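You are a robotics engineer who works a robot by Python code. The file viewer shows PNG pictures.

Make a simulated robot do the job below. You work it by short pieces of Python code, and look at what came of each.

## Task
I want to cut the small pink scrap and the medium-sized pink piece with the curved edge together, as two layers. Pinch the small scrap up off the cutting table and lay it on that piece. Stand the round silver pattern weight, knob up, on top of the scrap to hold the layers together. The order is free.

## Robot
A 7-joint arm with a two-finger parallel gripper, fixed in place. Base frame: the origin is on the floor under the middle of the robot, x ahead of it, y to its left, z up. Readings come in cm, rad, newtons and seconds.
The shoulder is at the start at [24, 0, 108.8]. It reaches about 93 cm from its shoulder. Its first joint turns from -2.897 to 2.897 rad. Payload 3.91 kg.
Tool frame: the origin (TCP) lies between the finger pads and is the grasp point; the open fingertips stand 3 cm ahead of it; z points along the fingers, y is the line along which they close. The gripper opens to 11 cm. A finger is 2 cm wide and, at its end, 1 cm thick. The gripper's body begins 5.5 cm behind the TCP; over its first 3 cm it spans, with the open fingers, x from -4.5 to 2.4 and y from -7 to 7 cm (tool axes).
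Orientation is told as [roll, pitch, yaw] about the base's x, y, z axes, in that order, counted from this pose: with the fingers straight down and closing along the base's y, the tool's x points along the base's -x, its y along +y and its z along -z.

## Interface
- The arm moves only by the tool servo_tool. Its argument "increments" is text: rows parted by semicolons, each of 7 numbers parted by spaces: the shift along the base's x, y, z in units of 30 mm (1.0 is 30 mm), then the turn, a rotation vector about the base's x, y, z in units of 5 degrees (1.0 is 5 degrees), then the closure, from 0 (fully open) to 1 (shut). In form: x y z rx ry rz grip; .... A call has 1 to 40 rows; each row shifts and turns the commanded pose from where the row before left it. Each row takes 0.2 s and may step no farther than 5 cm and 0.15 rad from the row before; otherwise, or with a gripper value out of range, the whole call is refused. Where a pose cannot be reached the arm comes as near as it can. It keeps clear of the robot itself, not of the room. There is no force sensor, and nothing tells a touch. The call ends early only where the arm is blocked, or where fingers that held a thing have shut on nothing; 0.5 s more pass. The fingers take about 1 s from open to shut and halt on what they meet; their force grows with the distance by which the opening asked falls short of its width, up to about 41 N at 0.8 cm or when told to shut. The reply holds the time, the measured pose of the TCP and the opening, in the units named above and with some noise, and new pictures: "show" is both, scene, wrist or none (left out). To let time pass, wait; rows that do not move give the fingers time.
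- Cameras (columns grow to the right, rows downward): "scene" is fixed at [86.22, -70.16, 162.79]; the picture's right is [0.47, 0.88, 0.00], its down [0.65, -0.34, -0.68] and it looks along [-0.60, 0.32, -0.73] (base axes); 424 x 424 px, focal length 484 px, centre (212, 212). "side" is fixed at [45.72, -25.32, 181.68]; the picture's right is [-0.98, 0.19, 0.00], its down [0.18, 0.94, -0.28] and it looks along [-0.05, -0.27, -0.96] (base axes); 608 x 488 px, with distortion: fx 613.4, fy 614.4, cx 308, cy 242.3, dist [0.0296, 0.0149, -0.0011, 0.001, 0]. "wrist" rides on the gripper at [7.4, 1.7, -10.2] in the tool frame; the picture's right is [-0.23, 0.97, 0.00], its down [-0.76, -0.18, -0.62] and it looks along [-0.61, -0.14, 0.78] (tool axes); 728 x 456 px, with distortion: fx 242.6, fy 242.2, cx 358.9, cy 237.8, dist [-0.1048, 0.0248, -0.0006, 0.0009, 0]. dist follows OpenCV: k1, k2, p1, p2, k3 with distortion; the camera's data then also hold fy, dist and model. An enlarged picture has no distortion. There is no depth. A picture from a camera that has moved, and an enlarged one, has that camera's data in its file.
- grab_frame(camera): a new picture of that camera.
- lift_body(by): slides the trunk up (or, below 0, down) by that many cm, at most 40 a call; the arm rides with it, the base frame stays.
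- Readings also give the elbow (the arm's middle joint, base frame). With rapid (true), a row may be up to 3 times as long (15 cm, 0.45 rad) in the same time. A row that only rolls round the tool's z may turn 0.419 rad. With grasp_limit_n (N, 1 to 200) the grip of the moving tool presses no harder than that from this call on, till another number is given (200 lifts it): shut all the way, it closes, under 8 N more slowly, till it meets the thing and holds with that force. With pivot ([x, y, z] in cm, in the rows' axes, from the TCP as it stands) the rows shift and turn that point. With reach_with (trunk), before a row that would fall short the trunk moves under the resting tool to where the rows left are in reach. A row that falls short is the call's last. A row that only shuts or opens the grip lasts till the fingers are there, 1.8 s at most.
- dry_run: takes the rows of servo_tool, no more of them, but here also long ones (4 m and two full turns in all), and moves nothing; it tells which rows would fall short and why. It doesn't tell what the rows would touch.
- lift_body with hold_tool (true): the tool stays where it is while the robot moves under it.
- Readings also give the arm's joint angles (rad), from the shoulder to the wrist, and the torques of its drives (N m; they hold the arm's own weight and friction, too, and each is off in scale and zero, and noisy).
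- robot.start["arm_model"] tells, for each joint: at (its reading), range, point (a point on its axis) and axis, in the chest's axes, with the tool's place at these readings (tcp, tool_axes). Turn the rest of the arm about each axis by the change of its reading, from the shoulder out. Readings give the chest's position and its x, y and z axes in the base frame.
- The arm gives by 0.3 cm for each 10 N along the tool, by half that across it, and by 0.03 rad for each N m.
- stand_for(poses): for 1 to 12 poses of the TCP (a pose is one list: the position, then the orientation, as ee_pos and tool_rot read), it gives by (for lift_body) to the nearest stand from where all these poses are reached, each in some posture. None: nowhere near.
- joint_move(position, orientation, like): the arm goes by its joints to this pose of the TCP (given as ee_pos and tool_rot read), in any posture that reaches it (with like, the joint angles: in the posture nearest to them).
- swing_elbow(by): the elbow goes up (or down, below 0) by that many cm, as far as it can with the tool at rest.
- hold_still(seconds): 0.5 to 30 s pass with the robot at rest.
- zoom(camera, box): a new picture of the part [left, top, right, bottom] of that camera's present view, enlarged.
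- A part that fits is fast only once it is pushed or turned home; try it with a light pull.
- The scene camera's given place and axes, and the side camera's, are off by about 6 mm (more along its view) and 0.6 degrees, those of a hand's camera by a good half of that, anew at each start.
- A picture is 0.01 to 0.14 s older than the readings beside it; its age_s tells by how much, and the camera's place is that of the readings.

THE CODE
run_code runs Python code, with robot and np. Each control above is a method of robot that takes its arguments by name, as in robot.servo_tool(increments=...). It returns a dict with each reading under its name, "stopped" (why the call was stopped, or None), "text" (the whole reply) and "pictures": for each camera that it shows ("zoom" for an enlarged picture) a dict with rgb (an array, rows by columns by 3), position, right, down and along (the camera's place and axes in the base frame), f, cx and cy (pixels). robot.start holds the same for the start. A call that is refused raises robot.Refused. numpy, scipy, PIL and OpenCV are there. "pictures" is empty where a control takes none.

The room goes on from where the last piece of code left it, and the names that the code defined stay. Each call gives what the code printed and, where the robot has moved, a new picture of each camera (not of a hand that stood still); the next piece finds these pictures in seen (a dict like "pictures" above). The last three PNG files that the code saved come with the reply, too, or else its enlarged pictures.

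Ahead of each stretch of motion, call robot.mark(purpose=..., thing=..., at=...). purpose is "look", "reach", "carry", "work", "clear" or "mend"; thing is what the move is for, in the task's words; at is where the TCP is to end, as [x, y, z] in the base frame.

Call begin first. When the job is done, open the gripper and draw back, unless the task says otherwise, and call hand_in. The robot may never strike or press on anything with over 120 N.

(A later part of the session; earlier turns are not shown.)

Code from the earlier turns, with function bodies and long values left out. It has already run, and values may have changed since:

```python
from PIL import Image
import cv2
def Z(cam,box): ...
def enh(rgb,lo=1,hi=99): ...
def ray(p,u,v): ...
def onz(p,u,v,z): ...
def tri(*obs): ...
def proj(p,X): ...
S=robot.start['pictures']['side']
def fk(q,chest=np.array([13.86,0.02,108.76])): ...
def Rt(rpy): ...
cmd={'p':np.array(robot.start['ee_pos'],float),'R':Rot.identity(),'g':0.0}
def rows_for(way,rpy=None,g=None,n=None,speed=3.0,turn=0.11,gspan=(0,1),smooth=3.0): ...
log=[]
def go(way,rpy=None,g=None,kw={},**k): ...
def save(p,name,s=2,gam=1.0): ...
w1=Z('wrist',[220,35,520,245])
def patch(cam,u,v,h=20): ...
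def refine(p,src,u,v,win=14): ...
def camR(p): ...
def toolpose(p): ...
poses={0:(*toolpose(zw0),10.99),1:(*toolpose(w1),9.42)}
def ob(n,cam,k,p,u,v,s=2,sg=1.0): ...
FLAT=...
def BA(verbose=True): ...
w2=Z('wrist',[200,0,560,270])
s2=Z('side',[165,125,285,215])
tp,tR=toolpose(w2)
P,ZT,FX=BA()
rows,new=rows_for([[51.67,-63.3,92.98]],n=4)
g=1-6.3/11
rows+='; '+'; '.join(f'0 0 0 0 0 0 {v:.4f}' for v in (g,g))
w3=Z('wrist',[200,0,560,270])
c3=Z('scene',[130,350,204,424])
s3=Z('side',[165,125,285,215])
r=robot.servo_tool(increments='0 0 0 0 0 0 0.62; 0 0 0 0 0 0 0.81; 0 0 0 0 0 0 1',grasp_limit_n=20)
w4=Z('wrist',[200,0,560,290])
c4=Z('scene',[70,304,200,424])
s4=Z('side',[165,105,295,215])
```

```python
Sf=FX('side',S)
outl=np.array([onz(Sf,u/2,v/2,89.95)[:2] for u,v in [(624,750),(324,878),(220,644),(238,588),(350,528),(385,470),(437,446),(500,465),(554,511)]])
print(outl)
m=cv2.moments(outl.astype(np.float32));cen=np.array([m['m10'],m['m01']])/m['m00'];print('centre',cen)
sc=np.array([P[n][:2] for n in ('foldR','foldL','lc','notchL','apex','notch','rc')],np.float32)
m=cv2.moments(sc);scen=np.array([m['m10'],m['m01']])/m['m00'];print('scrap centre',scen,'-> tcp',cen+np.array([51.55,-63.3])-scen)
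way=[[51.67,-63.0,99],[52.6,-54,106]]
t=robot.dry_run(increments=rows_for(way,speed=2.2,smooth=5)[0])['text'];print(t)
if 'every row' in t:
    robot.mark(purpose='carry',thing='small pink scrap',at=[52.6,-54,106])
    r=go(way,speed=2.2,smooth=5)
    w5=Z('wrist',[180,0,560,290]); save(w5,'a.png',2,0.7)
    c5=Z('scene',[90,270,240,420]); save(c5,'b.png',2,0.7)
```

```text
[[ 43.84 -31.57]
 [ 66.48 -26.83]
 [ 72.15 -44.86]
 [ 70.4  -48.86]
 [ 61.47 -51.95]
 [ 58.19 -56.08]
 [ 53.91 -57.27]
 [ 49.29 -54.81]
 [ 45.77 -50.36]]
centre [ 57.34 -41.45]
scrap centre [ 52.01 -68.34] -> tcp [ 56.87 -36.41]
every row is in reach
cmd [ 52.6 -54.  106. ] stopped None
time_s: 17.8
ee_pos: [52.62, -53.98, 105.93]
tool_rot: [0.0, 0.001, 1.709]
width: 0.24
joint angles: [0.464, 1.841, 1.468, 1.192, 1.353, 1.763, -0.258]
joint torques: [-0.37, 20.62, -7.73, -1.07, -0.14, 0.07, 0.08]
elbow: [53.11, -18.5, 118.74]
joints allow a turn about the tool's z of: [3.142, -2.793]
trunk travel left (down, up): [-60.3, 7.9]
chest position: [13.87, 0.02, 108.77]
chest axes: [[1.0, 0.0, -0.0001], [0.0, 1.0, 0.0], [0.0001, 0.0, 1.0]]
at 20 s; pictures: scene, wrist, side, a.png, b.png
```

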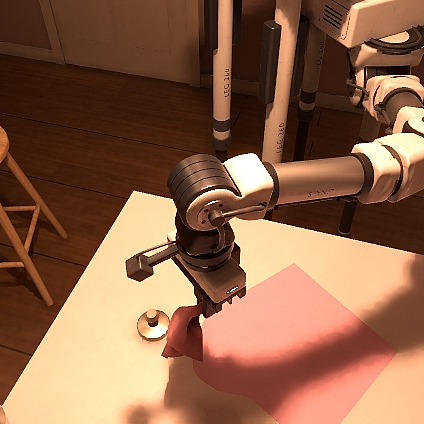

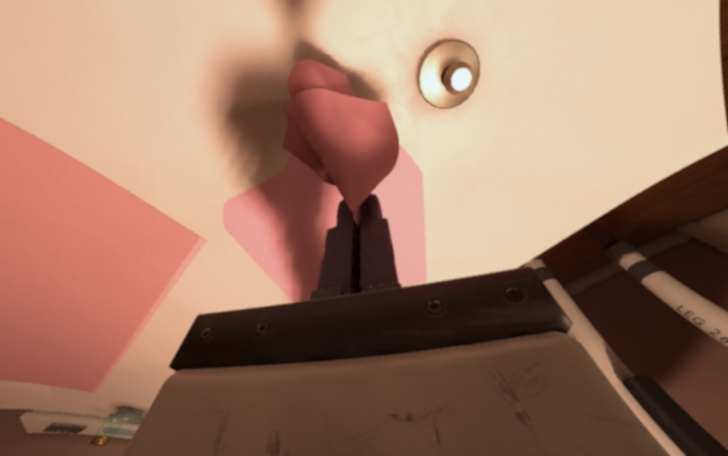

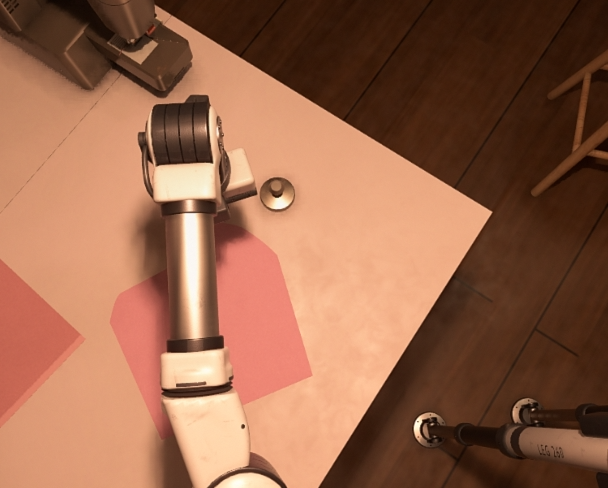

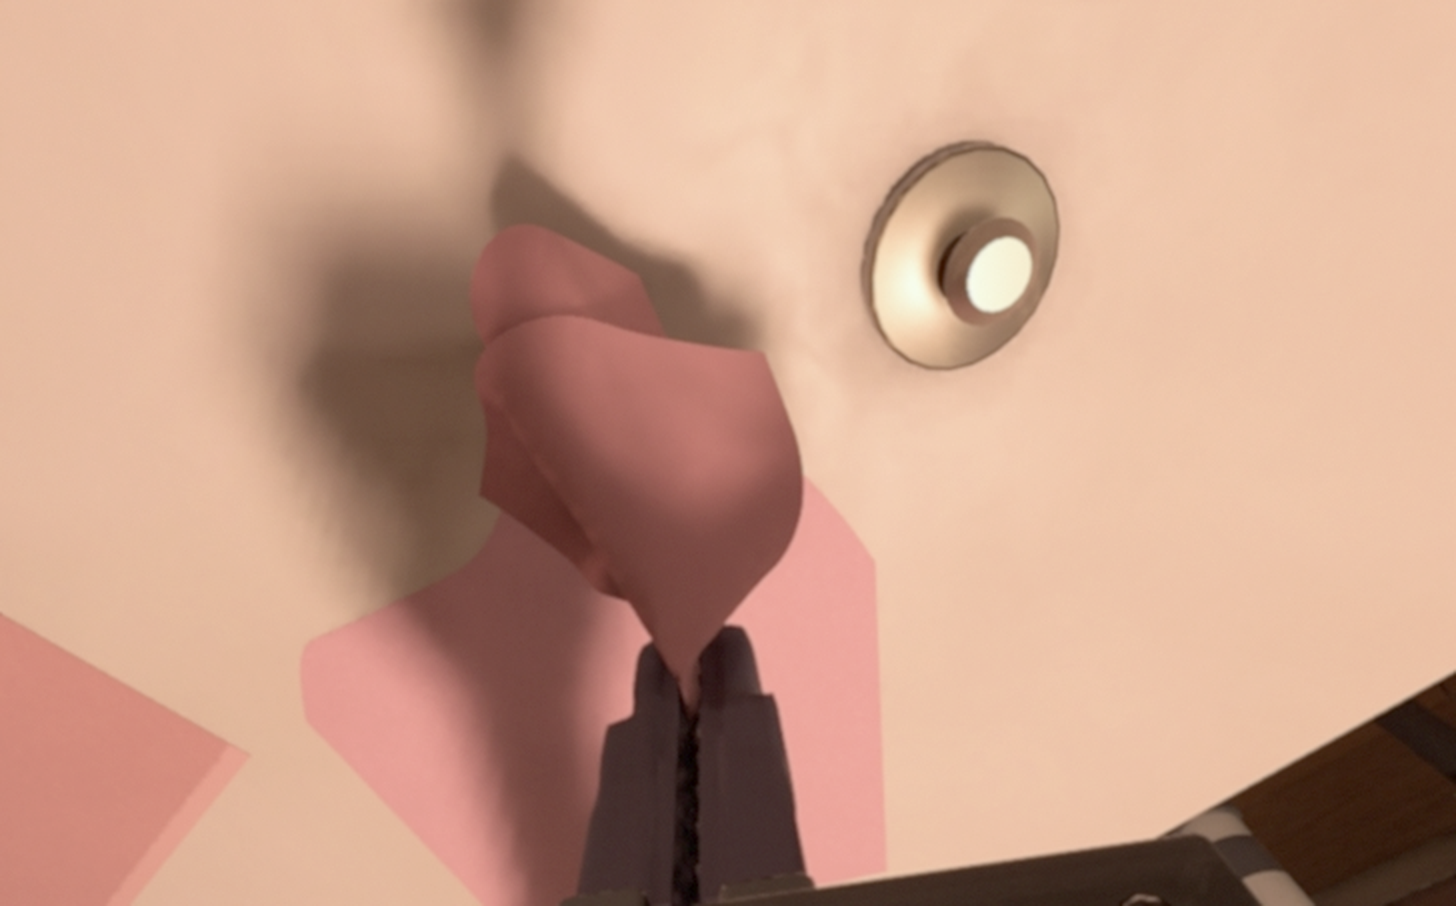

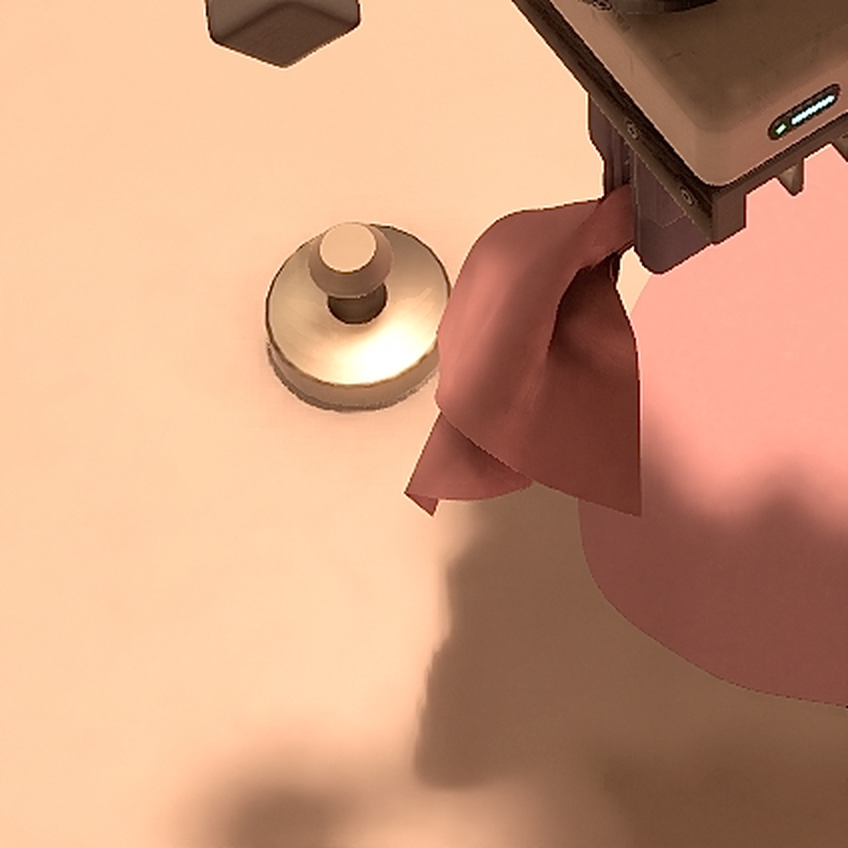

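```python
w5f=FX('wrist',w5);c5f=FX('scene',c5)
for n,a,b in [('apex',(640,275),(433,516)),('lc',(480,495),(641,516)),('ridge',(520,224),(405,492)),('edge',(560,315),(438,400)),('knob',(999,274),(349,248))]:
    print(n,tri((w5f,a[0]/2,a[1]/2),(c5f,b[0]/2,b[1]/2)))
c6=Z('scene',[150,295,220,365]); save(c6,'b.png',2,0.6)
```

```text
apex (array([ 53.24, -61.14,  95.32]), [np.float64(0.1968270454935041), np.float64(0.1968270454935025)])
lc (array([ 57.52, -57.21,  99.26]), [np.float64(0.0786442821212064), np.float64(0.07864428212122444)])
ridge (array([ 54.92, -62.29, 100.6 ]), [np.float64(0.09321587694380891), np.float64(0.0932158769438243)])
edge (array([ 54.13, -60.96, 102.7 ]), [np.float64(0.02700844647841518), np.float64(0.027008446478418508)])
knob (array([ 43.66, -59.95,  93.62]), [np.float64(0.01924541433657591), np.float64(0.01924541433659203)])
at 21 s; pictures: b.png
```

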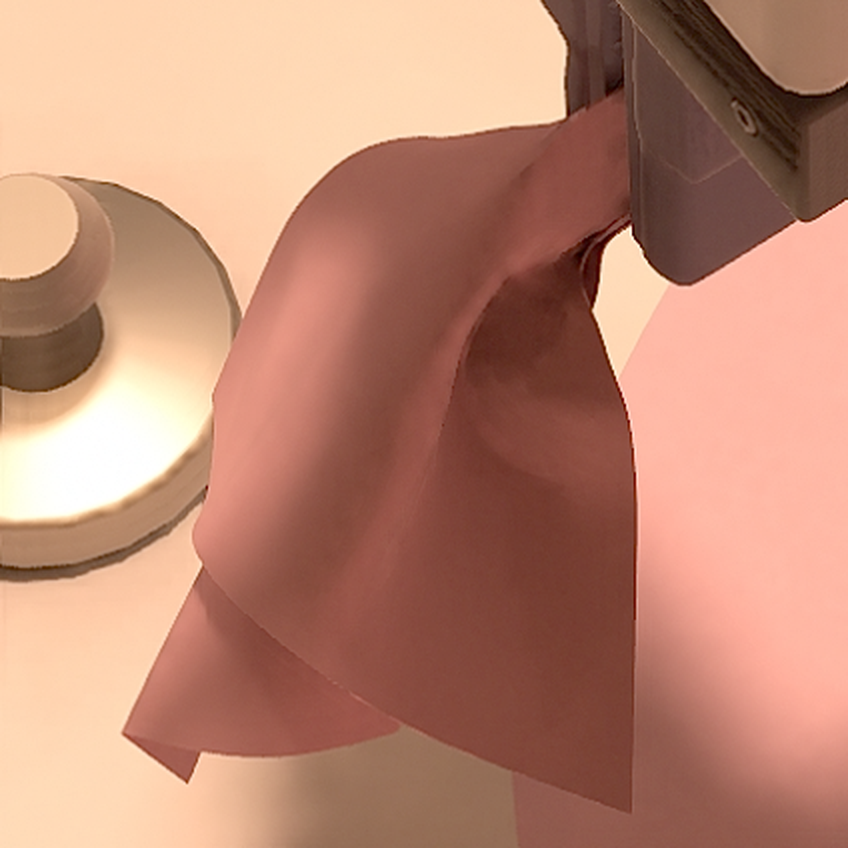

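```python
robot.mark(purpose='carry',thing='small pink scrap',at=[56.9,-36.2,93.5])
r=go([[55.2,-47,100.6],[56.3,-40.2,96.0]],speed=1.7,smooth=4)
w6=Z('wrist',[180,0,560,290]); save(w6,'a.png',2,0.7)
c6=Z('scene',[200,300,320,420]); save(c6,'b.png',2,0.7)
```

```text
cmd [ 56.3 -40.2  96. ] stopped None
time_s: 24.7
ee_pos: [56.07, -40.04, 96.04]
tool_rot: [0.0, 0.001, 1.709]
width: 0.24
joint angles: [0.019, 1.719, 1.503, 1.733, 1.414, 1.613, -0.326]
joint torques: [-0.63, 17.31, -8.87, -0.34, -0.12, 0.03, 0.11]
elbow: [59.42, -4.25, 114.33]
joints allow a turn about the tool's z of: [3.316, -2.793]
trunk travel left (down, up): [-60.3, 7.9]
chest position: [13.86, 0.02, 108.77]
chest axes: [[1.0, 0.0, 0.0], [0.0, 1.0, 0.0], [0.0, 0.0, 1.0]]
at 25 s; pictures: scene, wrist, side, a.png, b.png
```

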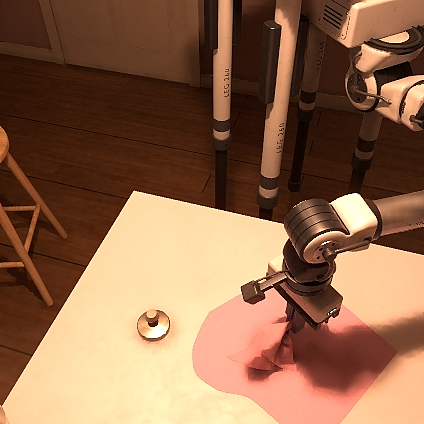

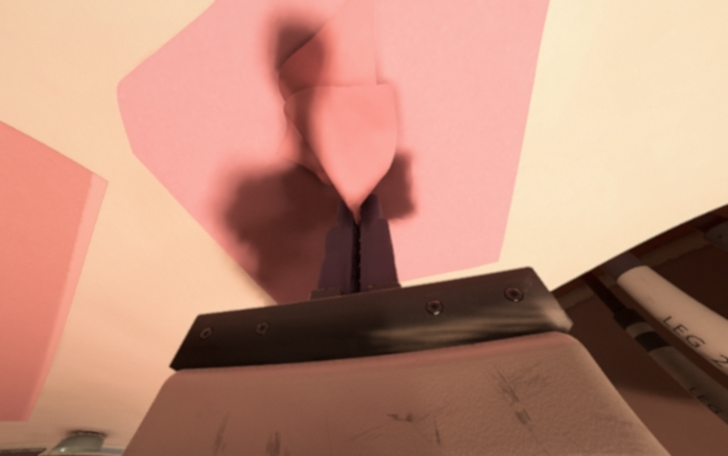

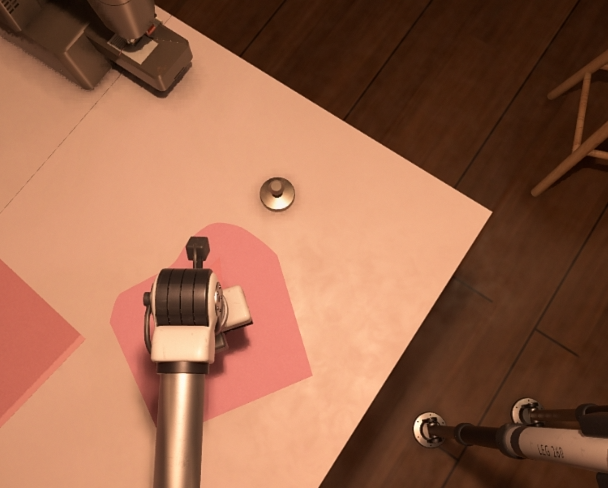

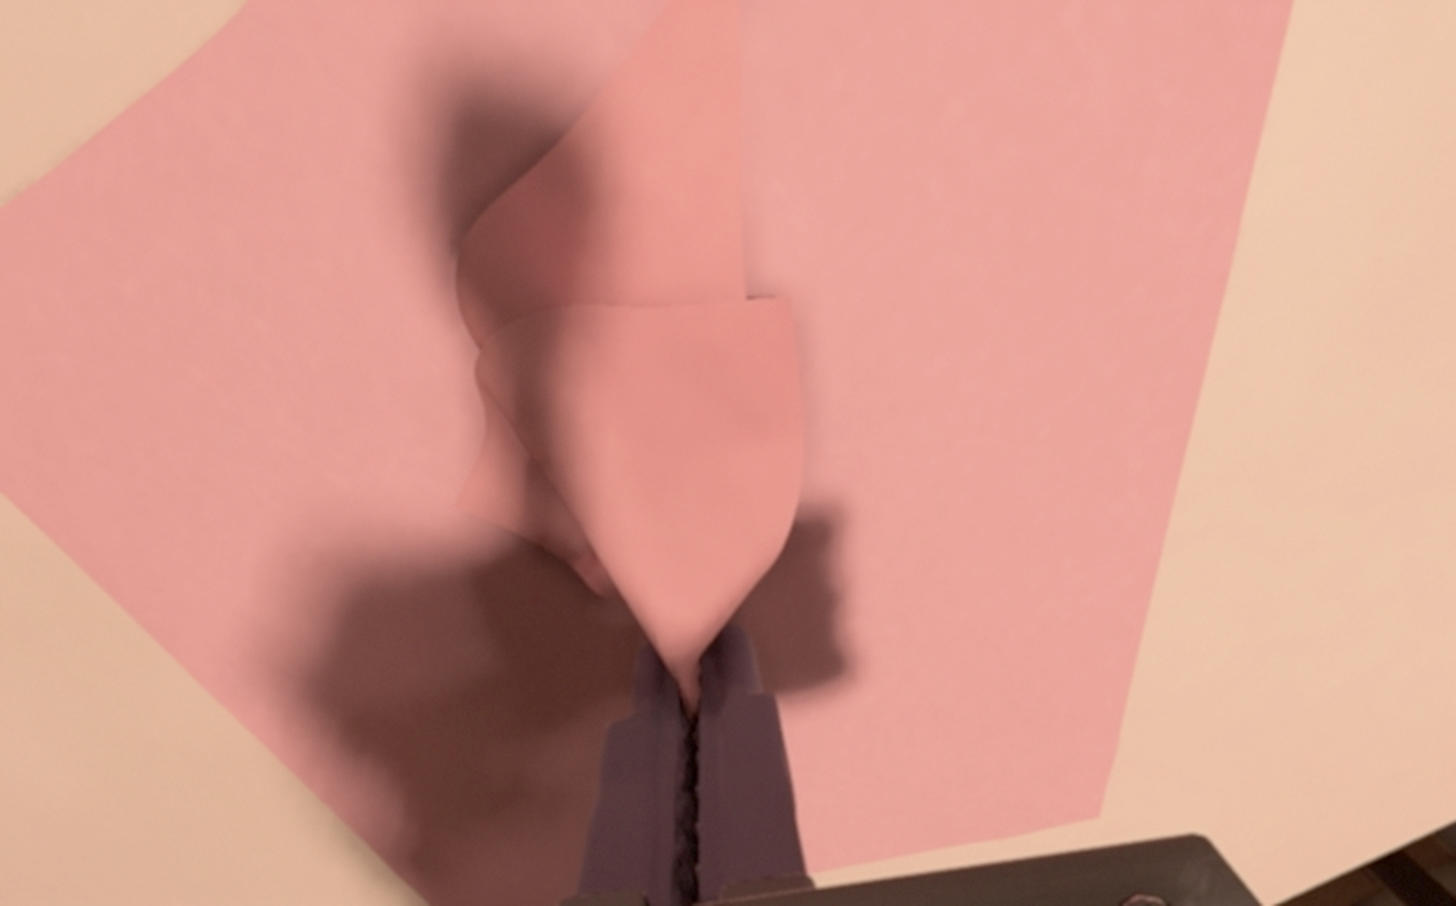

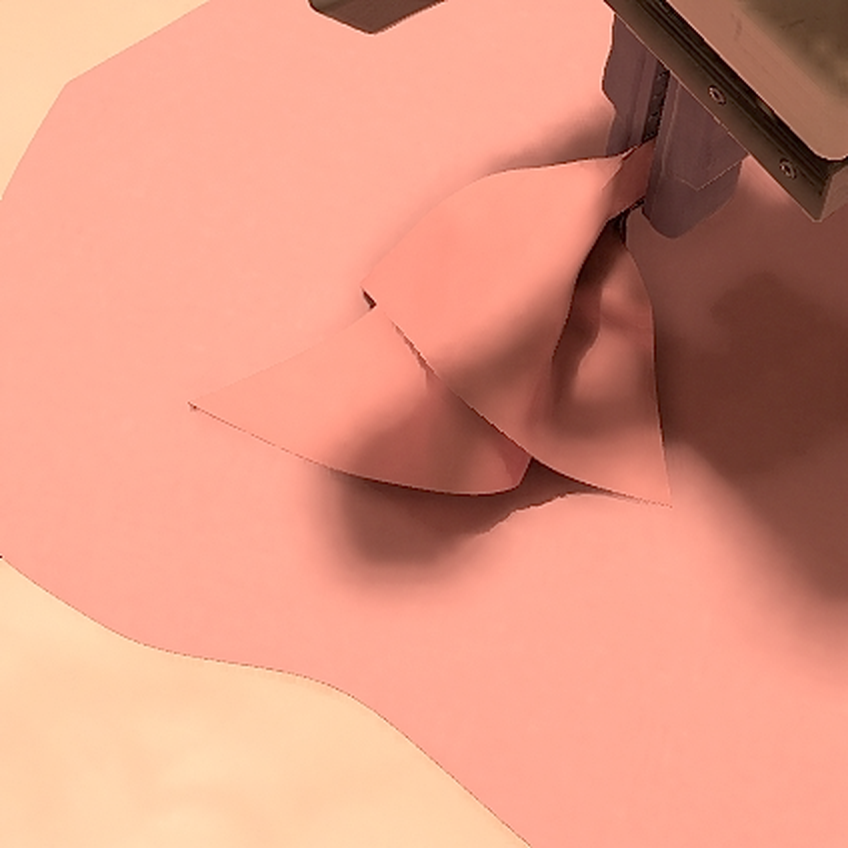

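```python
def savee(p,name,s=2,lo=0.5,hi=99.5):
    a=enh(p['rgb'],lo,hi);Image.fromarray(a).resize((a.shape[1]*s,a.shape[0]*s),Image.LANCZOS).save(name)
w7=Z('wrist',[320,50,450,170]); savee(w7,'a.png')
c7=Z('scene',[235,315,295,375]); save(c7,'b.png',2,1.0)
s7=Z('side',[180,240,260,310]); savee(s7,'c.png')
w6f=FX('wrist',w6);c6f=FX('scene',c6)
for n,a,b in [('rcbend',(789,298),(361,288)),('lc',(456,507),(671,505)),('notch',(747,299),(376,306))]:
    print(n,tri((w6f,a[0]/2,a[1]/2),(c6f,b[0]/2,b[1]/2)))
print(onz(c6f,189/2,403/2,90.1))
```

```text
rcbend (array([ 53.69, -46.59,  89.57]), [np.float64(0.10750739245315138), np.float64(0.10750739245315546)])
lc (array([ 61.63, -43.28,  90.06]), [np.float64(0.14560841628693416), np.float64(0.14560841628693222)])
notch (array([ 54.58, -46.74,  90.31]), [np.float64(0.12349312496842077), np.float64(0.12349312496840606)])
[ 54.53 -51.78  90.1 ]
at 25 s; pictures: a.png, b.png, c.png
```

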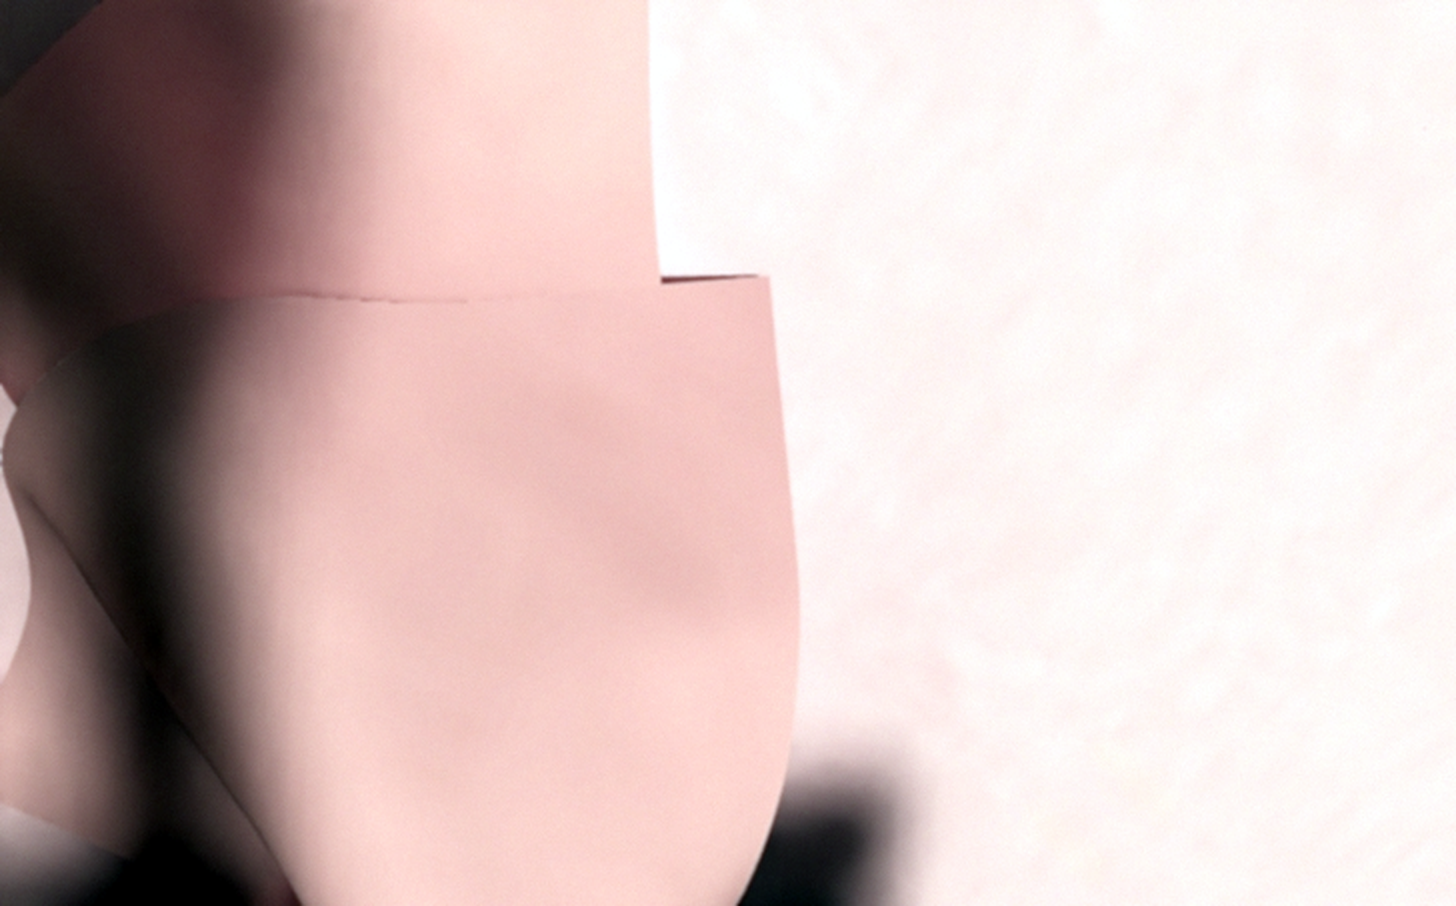

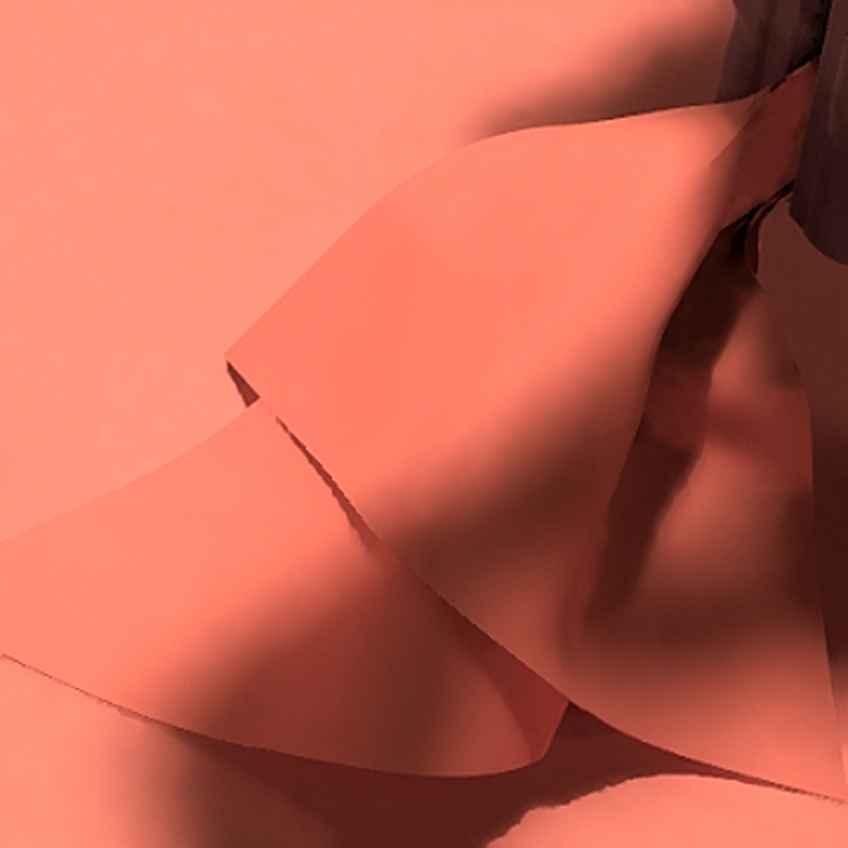

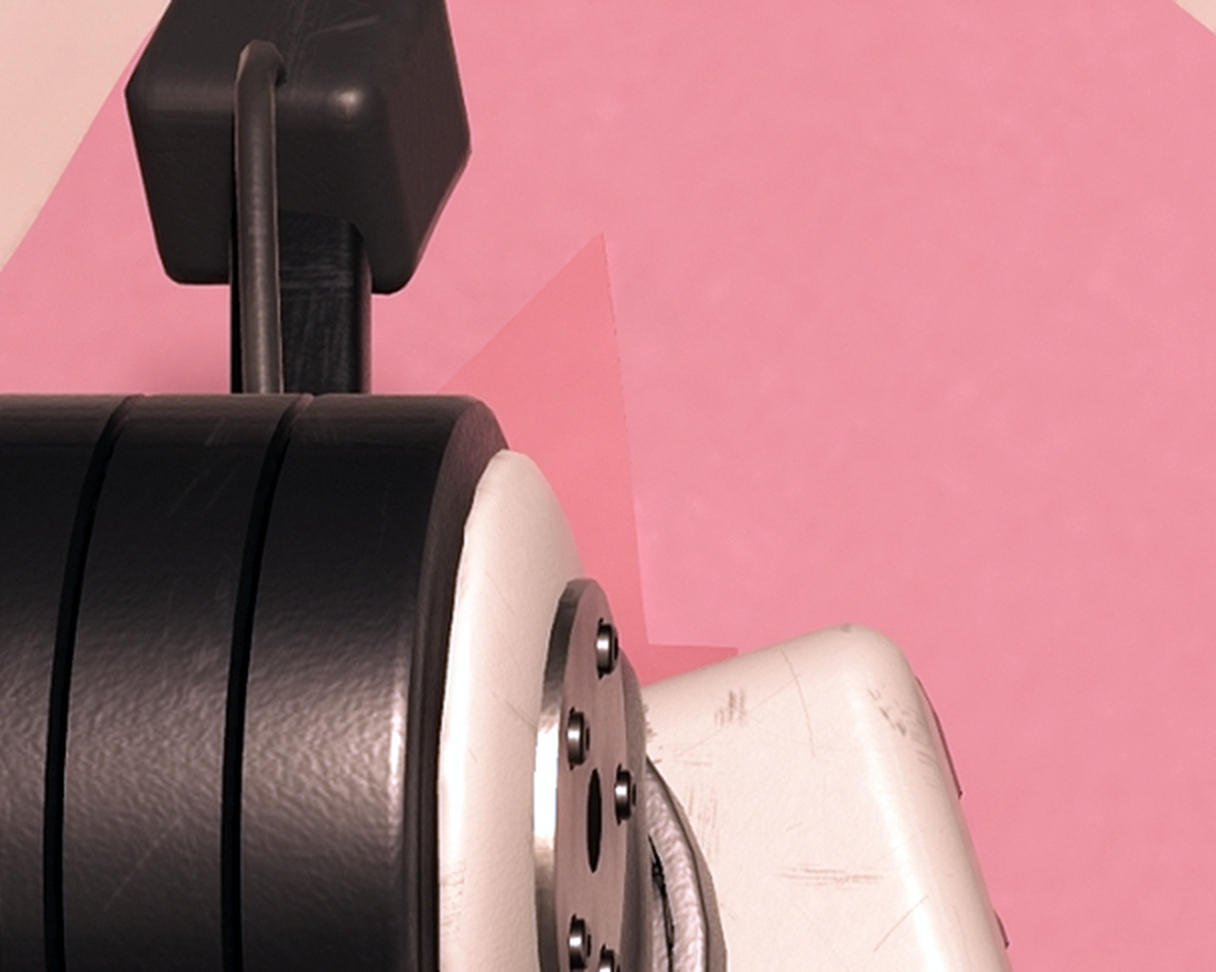

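```python
robot.mark(purpose='carry',thing='small pink scrap',at=[57.4,-36.6,93.5])
r=go([[57.5,-36.6,93.5]],n=6)
w8=Z('wrist',[180,0,560,290]); save(w8,'a.png',2,0.9)
robot.mark(purpose='clear',thing='small pink scrap',at=[57.4,-36.6,93.5])
r=robot.servo_tool(increments='0 0 0 0 0 0 0.2');cmd['g']=0.2;print(r['stopped'],r['text'])
w9=Z('wrist',[180,0,560,290]); save(w9,'b.png',2,0.9)
c9=Z('scene',[220,290,350,420]); save(c9,'c.png',2,0.9)
```

```text
cmd [ 57.5 -36.6  93.5] stopped None
time_s: 26.3
ee_pos: [57.41, -36.69, 93.52]
tool_rot: [0.001, 0.0, 1.707]
width: 0.24
joint angles: [-0.084, 1.688, 1.531, 1.817, 1.447, 1.581, -0.302]
joint torques: [-0.03, 16.36, -8.84, -0.25, -0.06, -0.05, 0.04]
elbow: [59.6, -0.51, 112.98]
joints allow a turn about the tool's z of: [3.316, -2.793]
trunk travel left (down, up): [-60.3, 7.9]
chest position: [13.86, 0.02, 108.77]
chest axes: [[1.0, 0.0, -0.0001], [0.0, 1.0, 0.0], [0.0001, 0.0, 1.0]]
None time_s: 27.4
ee_pos: [57.37, -36.7, 93.52]
tool_rot: [0.001, 0.0, 1.707]
width: 8.77
joint angles: [-0.084, 1.688, 1.531, 1.817, 1.447, 1.581, -0.304]
joint torques: [-0.56, 16.41, -8.41, -0.33, -0.04, -0.08, 0.1]
elbow: [59.57, -0.57, 113.42]
joints allow a turn about the tool's z of: [3.316, -2.793]
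trunk travel left (down, up): [-60.3, 7.9]
chest position: [13.86, 0.02, 108.77]
chest axes: [[1.0, 0.0, 0.0], [0.0, 1.0, 0.0], [0.0, 0.0, 1.0]]
at 27 s; pictures: scene, wrist, side, a.png, b.png, c.png
```

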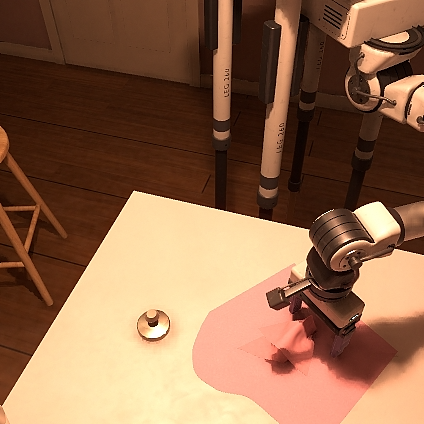

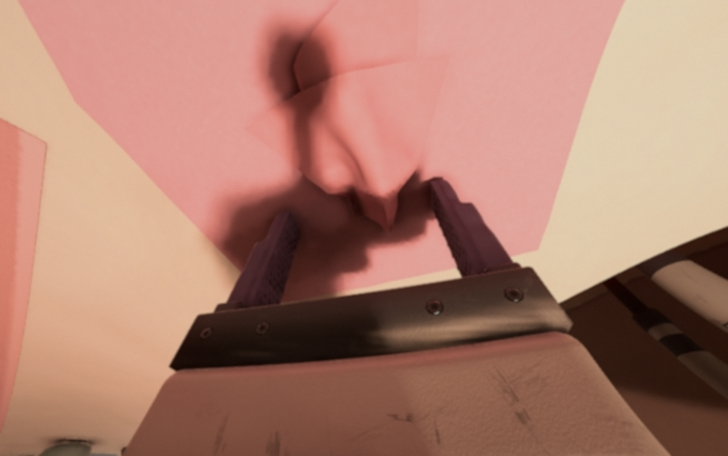

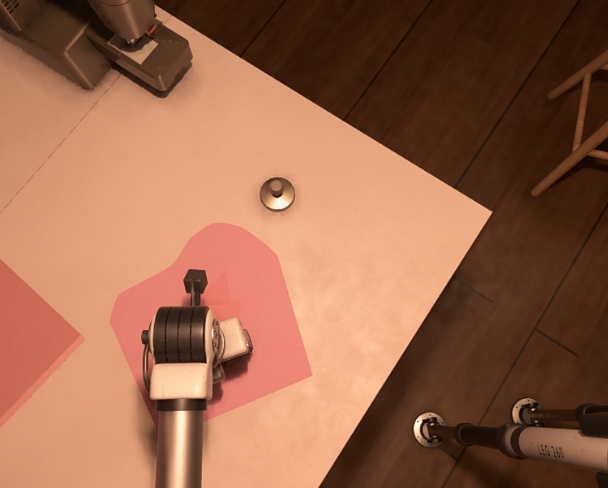

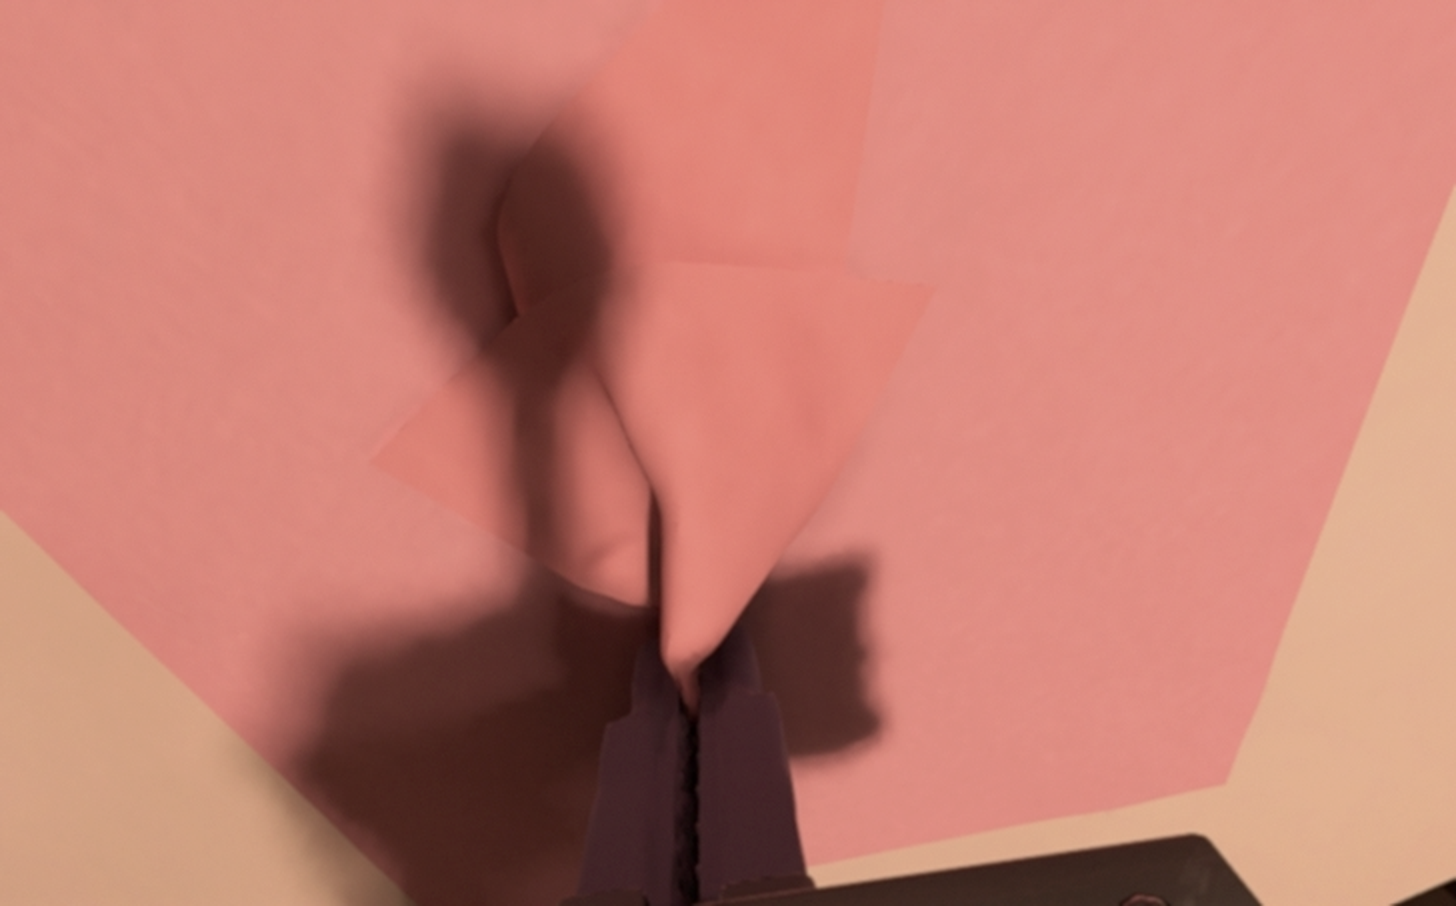

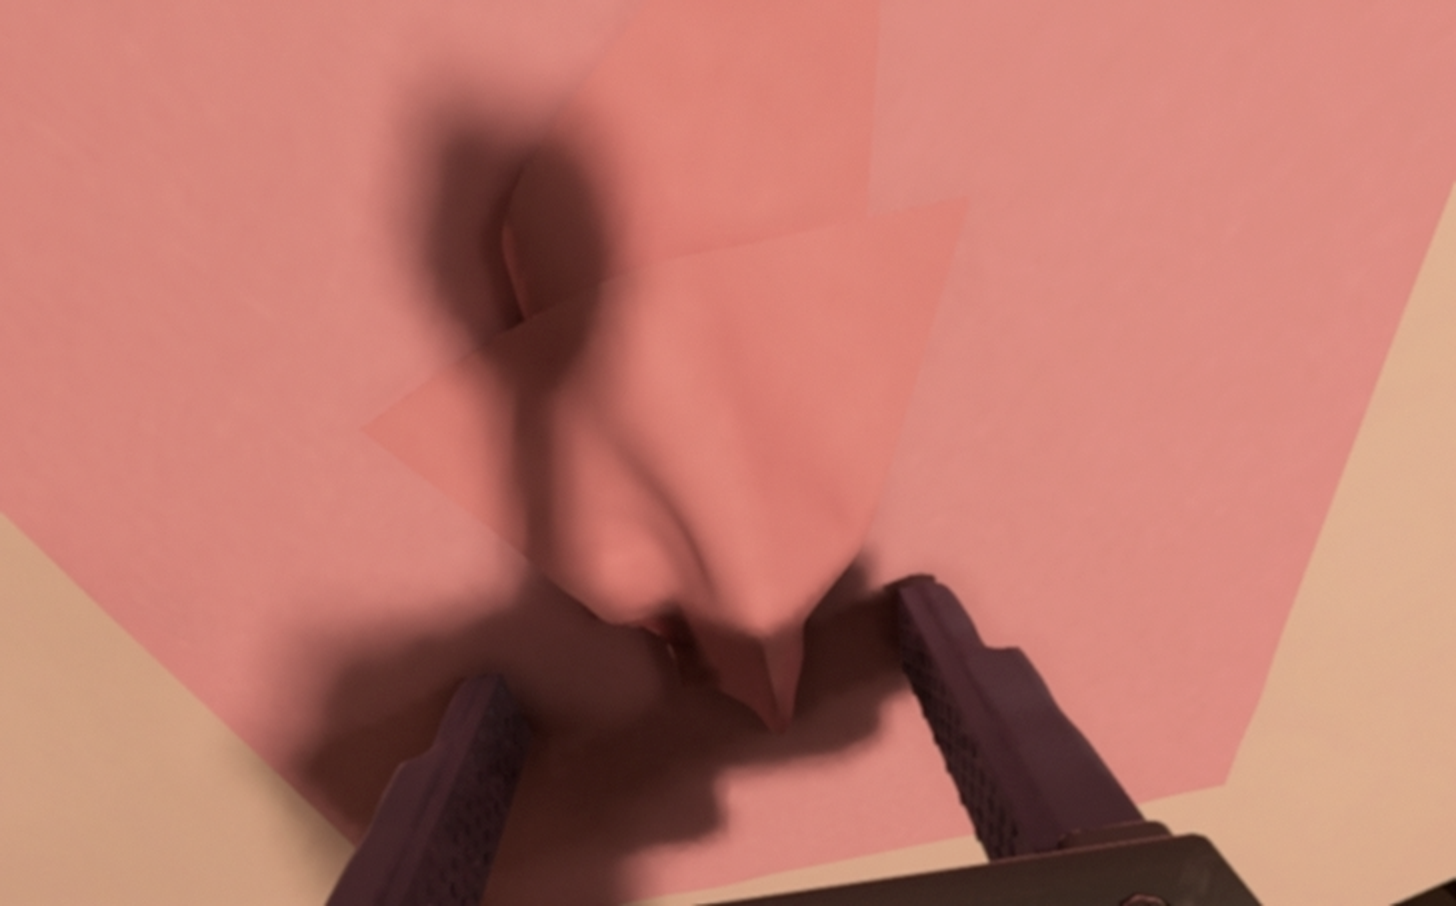

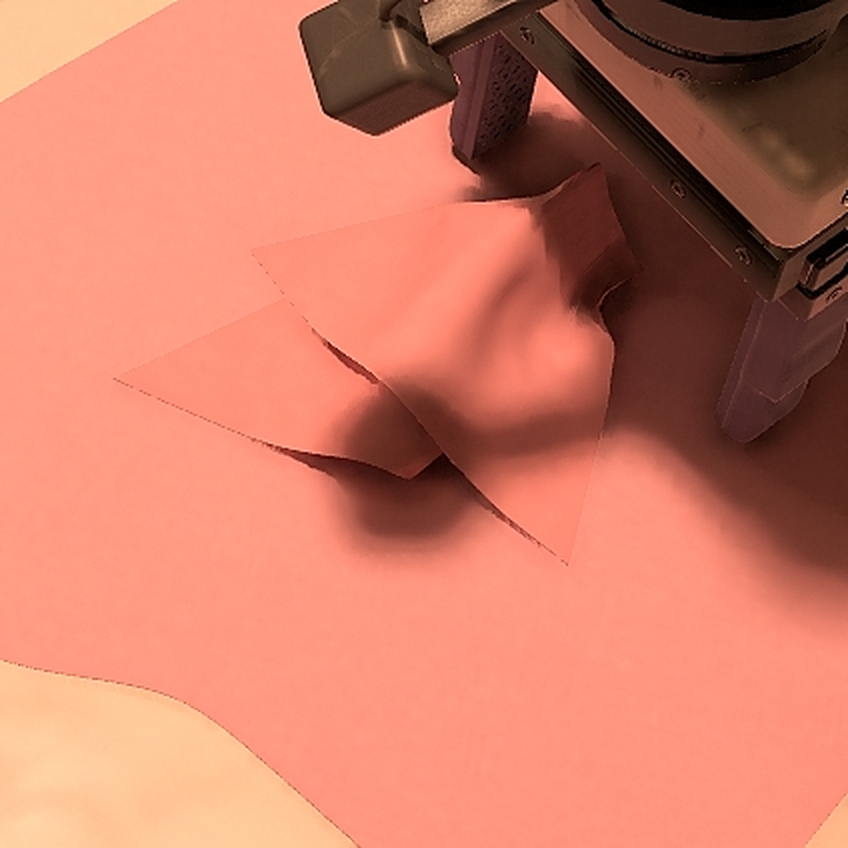

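```python
r=robot.hold_still(seconds=1.0)
w10=Z('wrist',[220,0,500,250]); savee(w10,'a.png')
c10=Z('scene',[235,300,325,390]); save(c10,'b.png',2,0.8)
w9f=FX('wrist',w9);c9f=FX('scene',c9)
for n,a,b in [('rc',(970,199),(251,250)),('lc',(360,429),(569,565)),('notch',(869,216),(284,300)),('peak',(783,733),(598,164)),('ridge',(503,235),(410,478)),('neck',(765,640),(545,205))]:
    print(n,tri((w9f,a[0]/2,a[1]/2),(c9f,b[0]/2,b[1]/2)))
print(onz(c9f,114/2,379/2,90.1))
```

```text
rc (array([ 52.14, -44.32,  89.36]), [np.float64(0.007822644767703264), np.float64(0.007822644767703257)])
lc (array([ 63.16, -42.02,  89.79]), [np.float64(0.092704024884384), np.float64(0.09270402488438582)])
notch (array([ 53.72, -44.25,  89.21]), [np.float64(0.022345691035870398), np.float64(0.022345691035864583)])
peak (array([ 55.64, -36.39,  92.77]), [np.float64(0.086751846531827), np.float64(0.08675184653182719)])
ridge (array([ 59.65, -44.5 ,  90.26]), [np.float64(0.06159429585090549), np.float64(0.06159429585090509)])
neck (array([ 55.85, -38.13,  92.28]), [np.float64(0.017393579658126934), np.float64(0.017393579658113653)])
[ 53.98 -49.49  90.1 ]
at 28 s; pictures: scene, wrist, side, a.png, b.png
```

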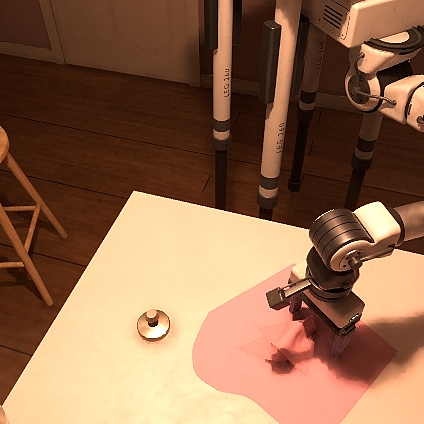

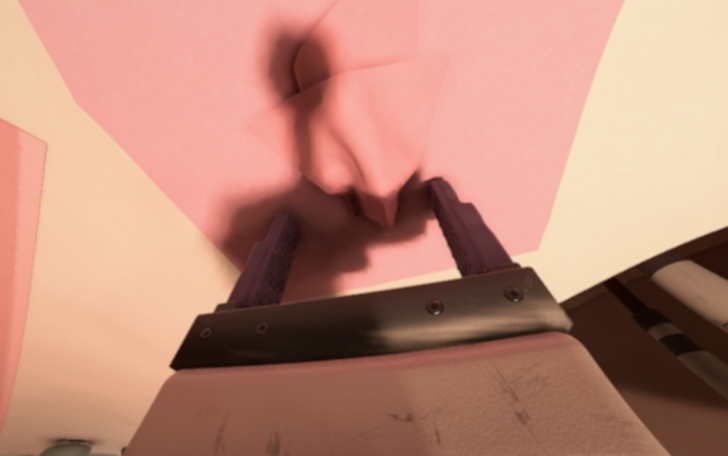

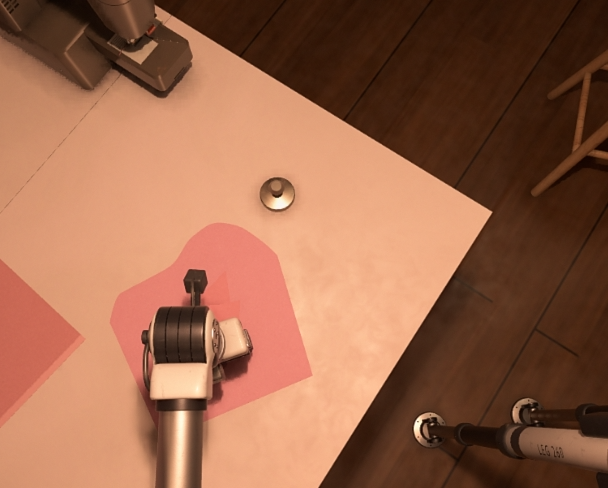

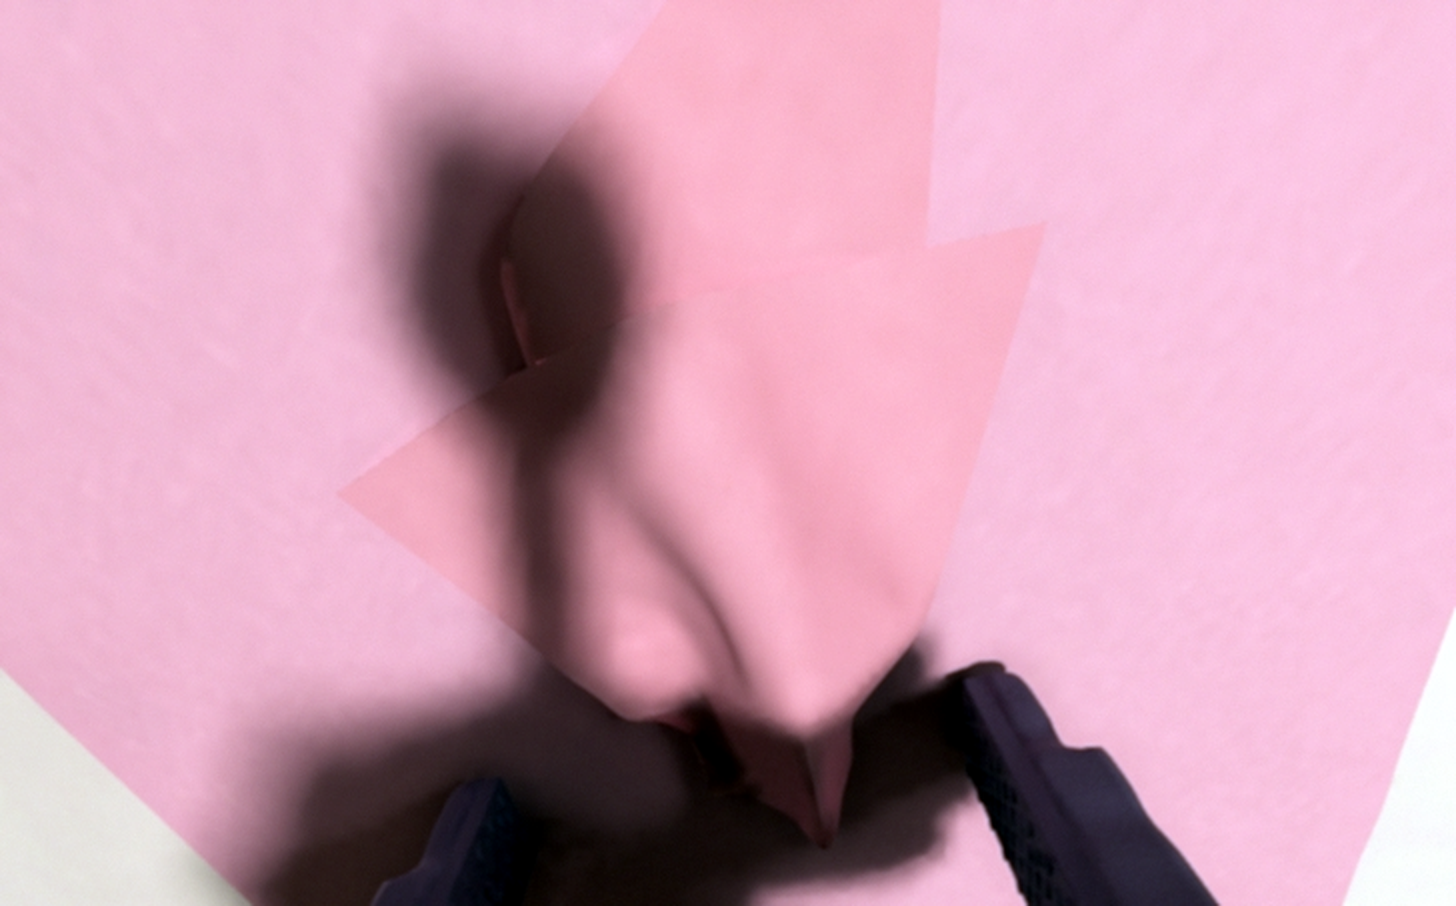

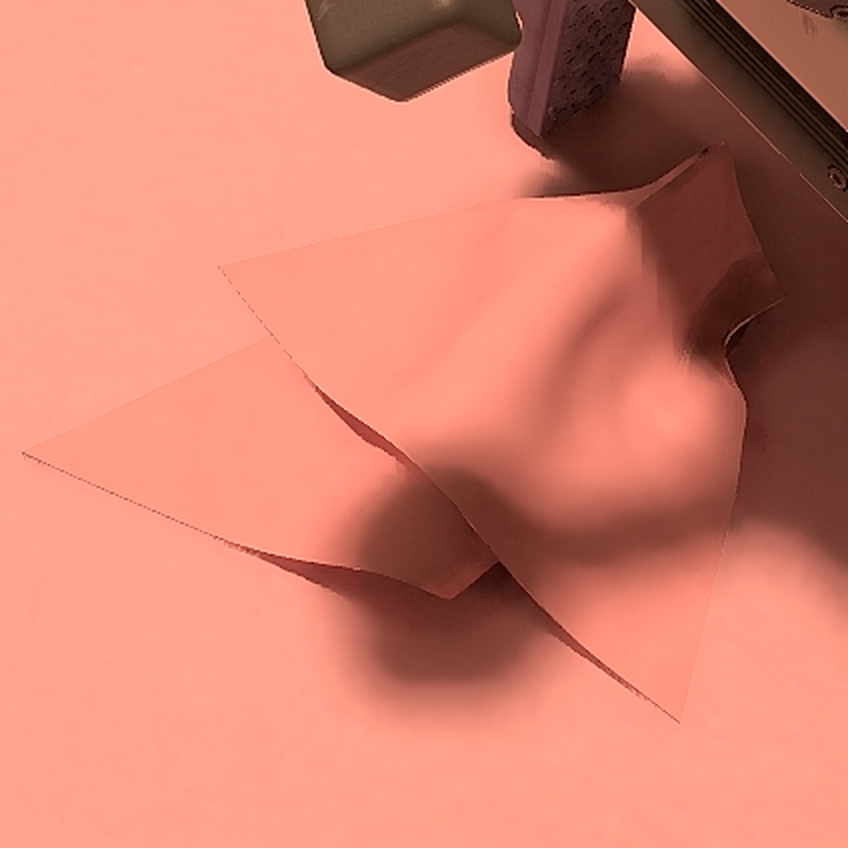

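```python
tp,tR=toolpose(w9)
poses[3]=(np.mean([tp,toolpose(w10)[0],toolpose(w8)[0],r['ee_pos'],[57.41,-36.69,93.52],[57.37,-36.7,93.52]],0),Rt([0.001,0,1.707]),8.8)
poses[4]=(np.mean([toolpose(w5)[0],[52.62,-53.98,105.93]],0),toolpose(w5)[1],0.24)
poses[5]=(np.mean([toolpose(w6)[0],[56.07,-40.04,96.04]],0),toolpose(w6)[1],0.24)
ob('knob','wrist',4,w5,999,274);ob('p3','wrist',4,w5,875,562,sg=1.5);ob('p3','scene',0,c6,68,83,sg=1.5);ob('p3','side',0,S,554,511,sg=.7)
ob('p4','wrist',4,w5,306,720,sg=1.5);ob('p4','side',0,S,220,644,sg=.7)
ob('p1','wrist',5,w6,1100,817);ob('p1','wrist',3,w9,1226,785)
FLAT['p3']=(.05,.05);FLAT['p4']=(.05,.05)
P,ZT,FX=BA()
def rect(p,z,x0=48,x1=68,y0=-52,y1=-32,k=45):
    xs=x1-np.arange(int((x1-x0)*k))/k;ys=y0+np.arange(int((y1-y0)*k))/k
    X,Y=np.meshgrid(xs,ys);uv=proj(p,np.stack([X,Y,np.full_like(X,z)],-1))
    im=cv2.remap(enh(p['rgb']),uv[0].astype(np.float32),uv[1].astype(np.float32),cv2.INTER_CUBIC)
    for x in range(x0,x1+1,2):
        for y in range(y0,y1+1,2): cv2.drawMarker(im,(int((x1-x)*k),int((y-y0)*k)),(0,90,255),cv2.MARKER_CROSS,6,1)
        cv2.putText(im,str(x),(int((x1-x)*k)-10,im.shape[0]-6),0,0.5,(0,160,0),1)
    for y in range(y0,y1+1,2): cv2.putText(im,str(y),(2,int((y-y0)*k)+4),0,0.5,(0,160,0),1)
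    return im
Image.fromarray(rect(FX('wrist',w10,3),90.15)).save('a.png')
Image.fromarray(rect(FX('scene',c10),90.15)).save('b.png')
c11=Z('scene',[285,305,330,350]); save(c11,'c.png',2,0.6)
```

```text
chi2 35.72896308613979 dof 94 table 89.89016212408359 +- 0.08286779682570708 finger [0.95 3.  ]
side [-0.24 -0.13  0.19] [-0.02 -0.06  0.13]
scene [-0.18  0.02  0.06] [-0.14  0.75  0.45]
wrist [ 0.42  0.15 -0.01] [ 0.17  0.29 -0.02]
pose 0 [  7.   -40.14 118.27] 11.05530612508804
pose 1 [ 51.81 -63.43  99.87] 9.511187498639934
pose 2 [ 51.53 -63.35  94.15] 9.47397513055482
pose 3 [ 57.3  -36.57  93.49] 8.8
pose 4 [ 52.47 -53.97 106.03] 0.24
pose 5 [ 56.1  -40.03  96.02] 0.24
apex [ 49.23 -76.41  89.96] [0.07 0.07 0.09]
foldL [ 54.73 -62.39  90.36] [0.07 0.07 0.13]
foldR [ 48.26 -63.3   90.32] [0.07 0.07 0.14]
knob [ 44.   -60.02  94.23] [0.06 0.05 0.11]
lc [ 58.56 -70.13  90.  ] [0.06 0.06 0.09]
notch [ 48.97 -71.36  90.01] [0.06 0.06 0.09]
notchL [ 56.1  -70.49  89.95] [0.06 0.06 0.09]
p1 [ 43.76 -31.48  89.97] [0.08 0.08 0.09]
p2 [ 66.56 -26.67  89.94] [0.08 0.1  0.09]
p3 [ 45.72 -50.34  89.95] [0.08 0.08 0.09]
p4 [ 72.15 -44.85  89.94] [0.12 0.12 0.1 ]
rc [ 46.78 -71.61  89.96] [0.06 0.06 0.09]
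tc [ 11.18 -51.04  89.89] [0.1  0.08 0.08]
at 28 s; pictures: a.png, b.png, c.png
```

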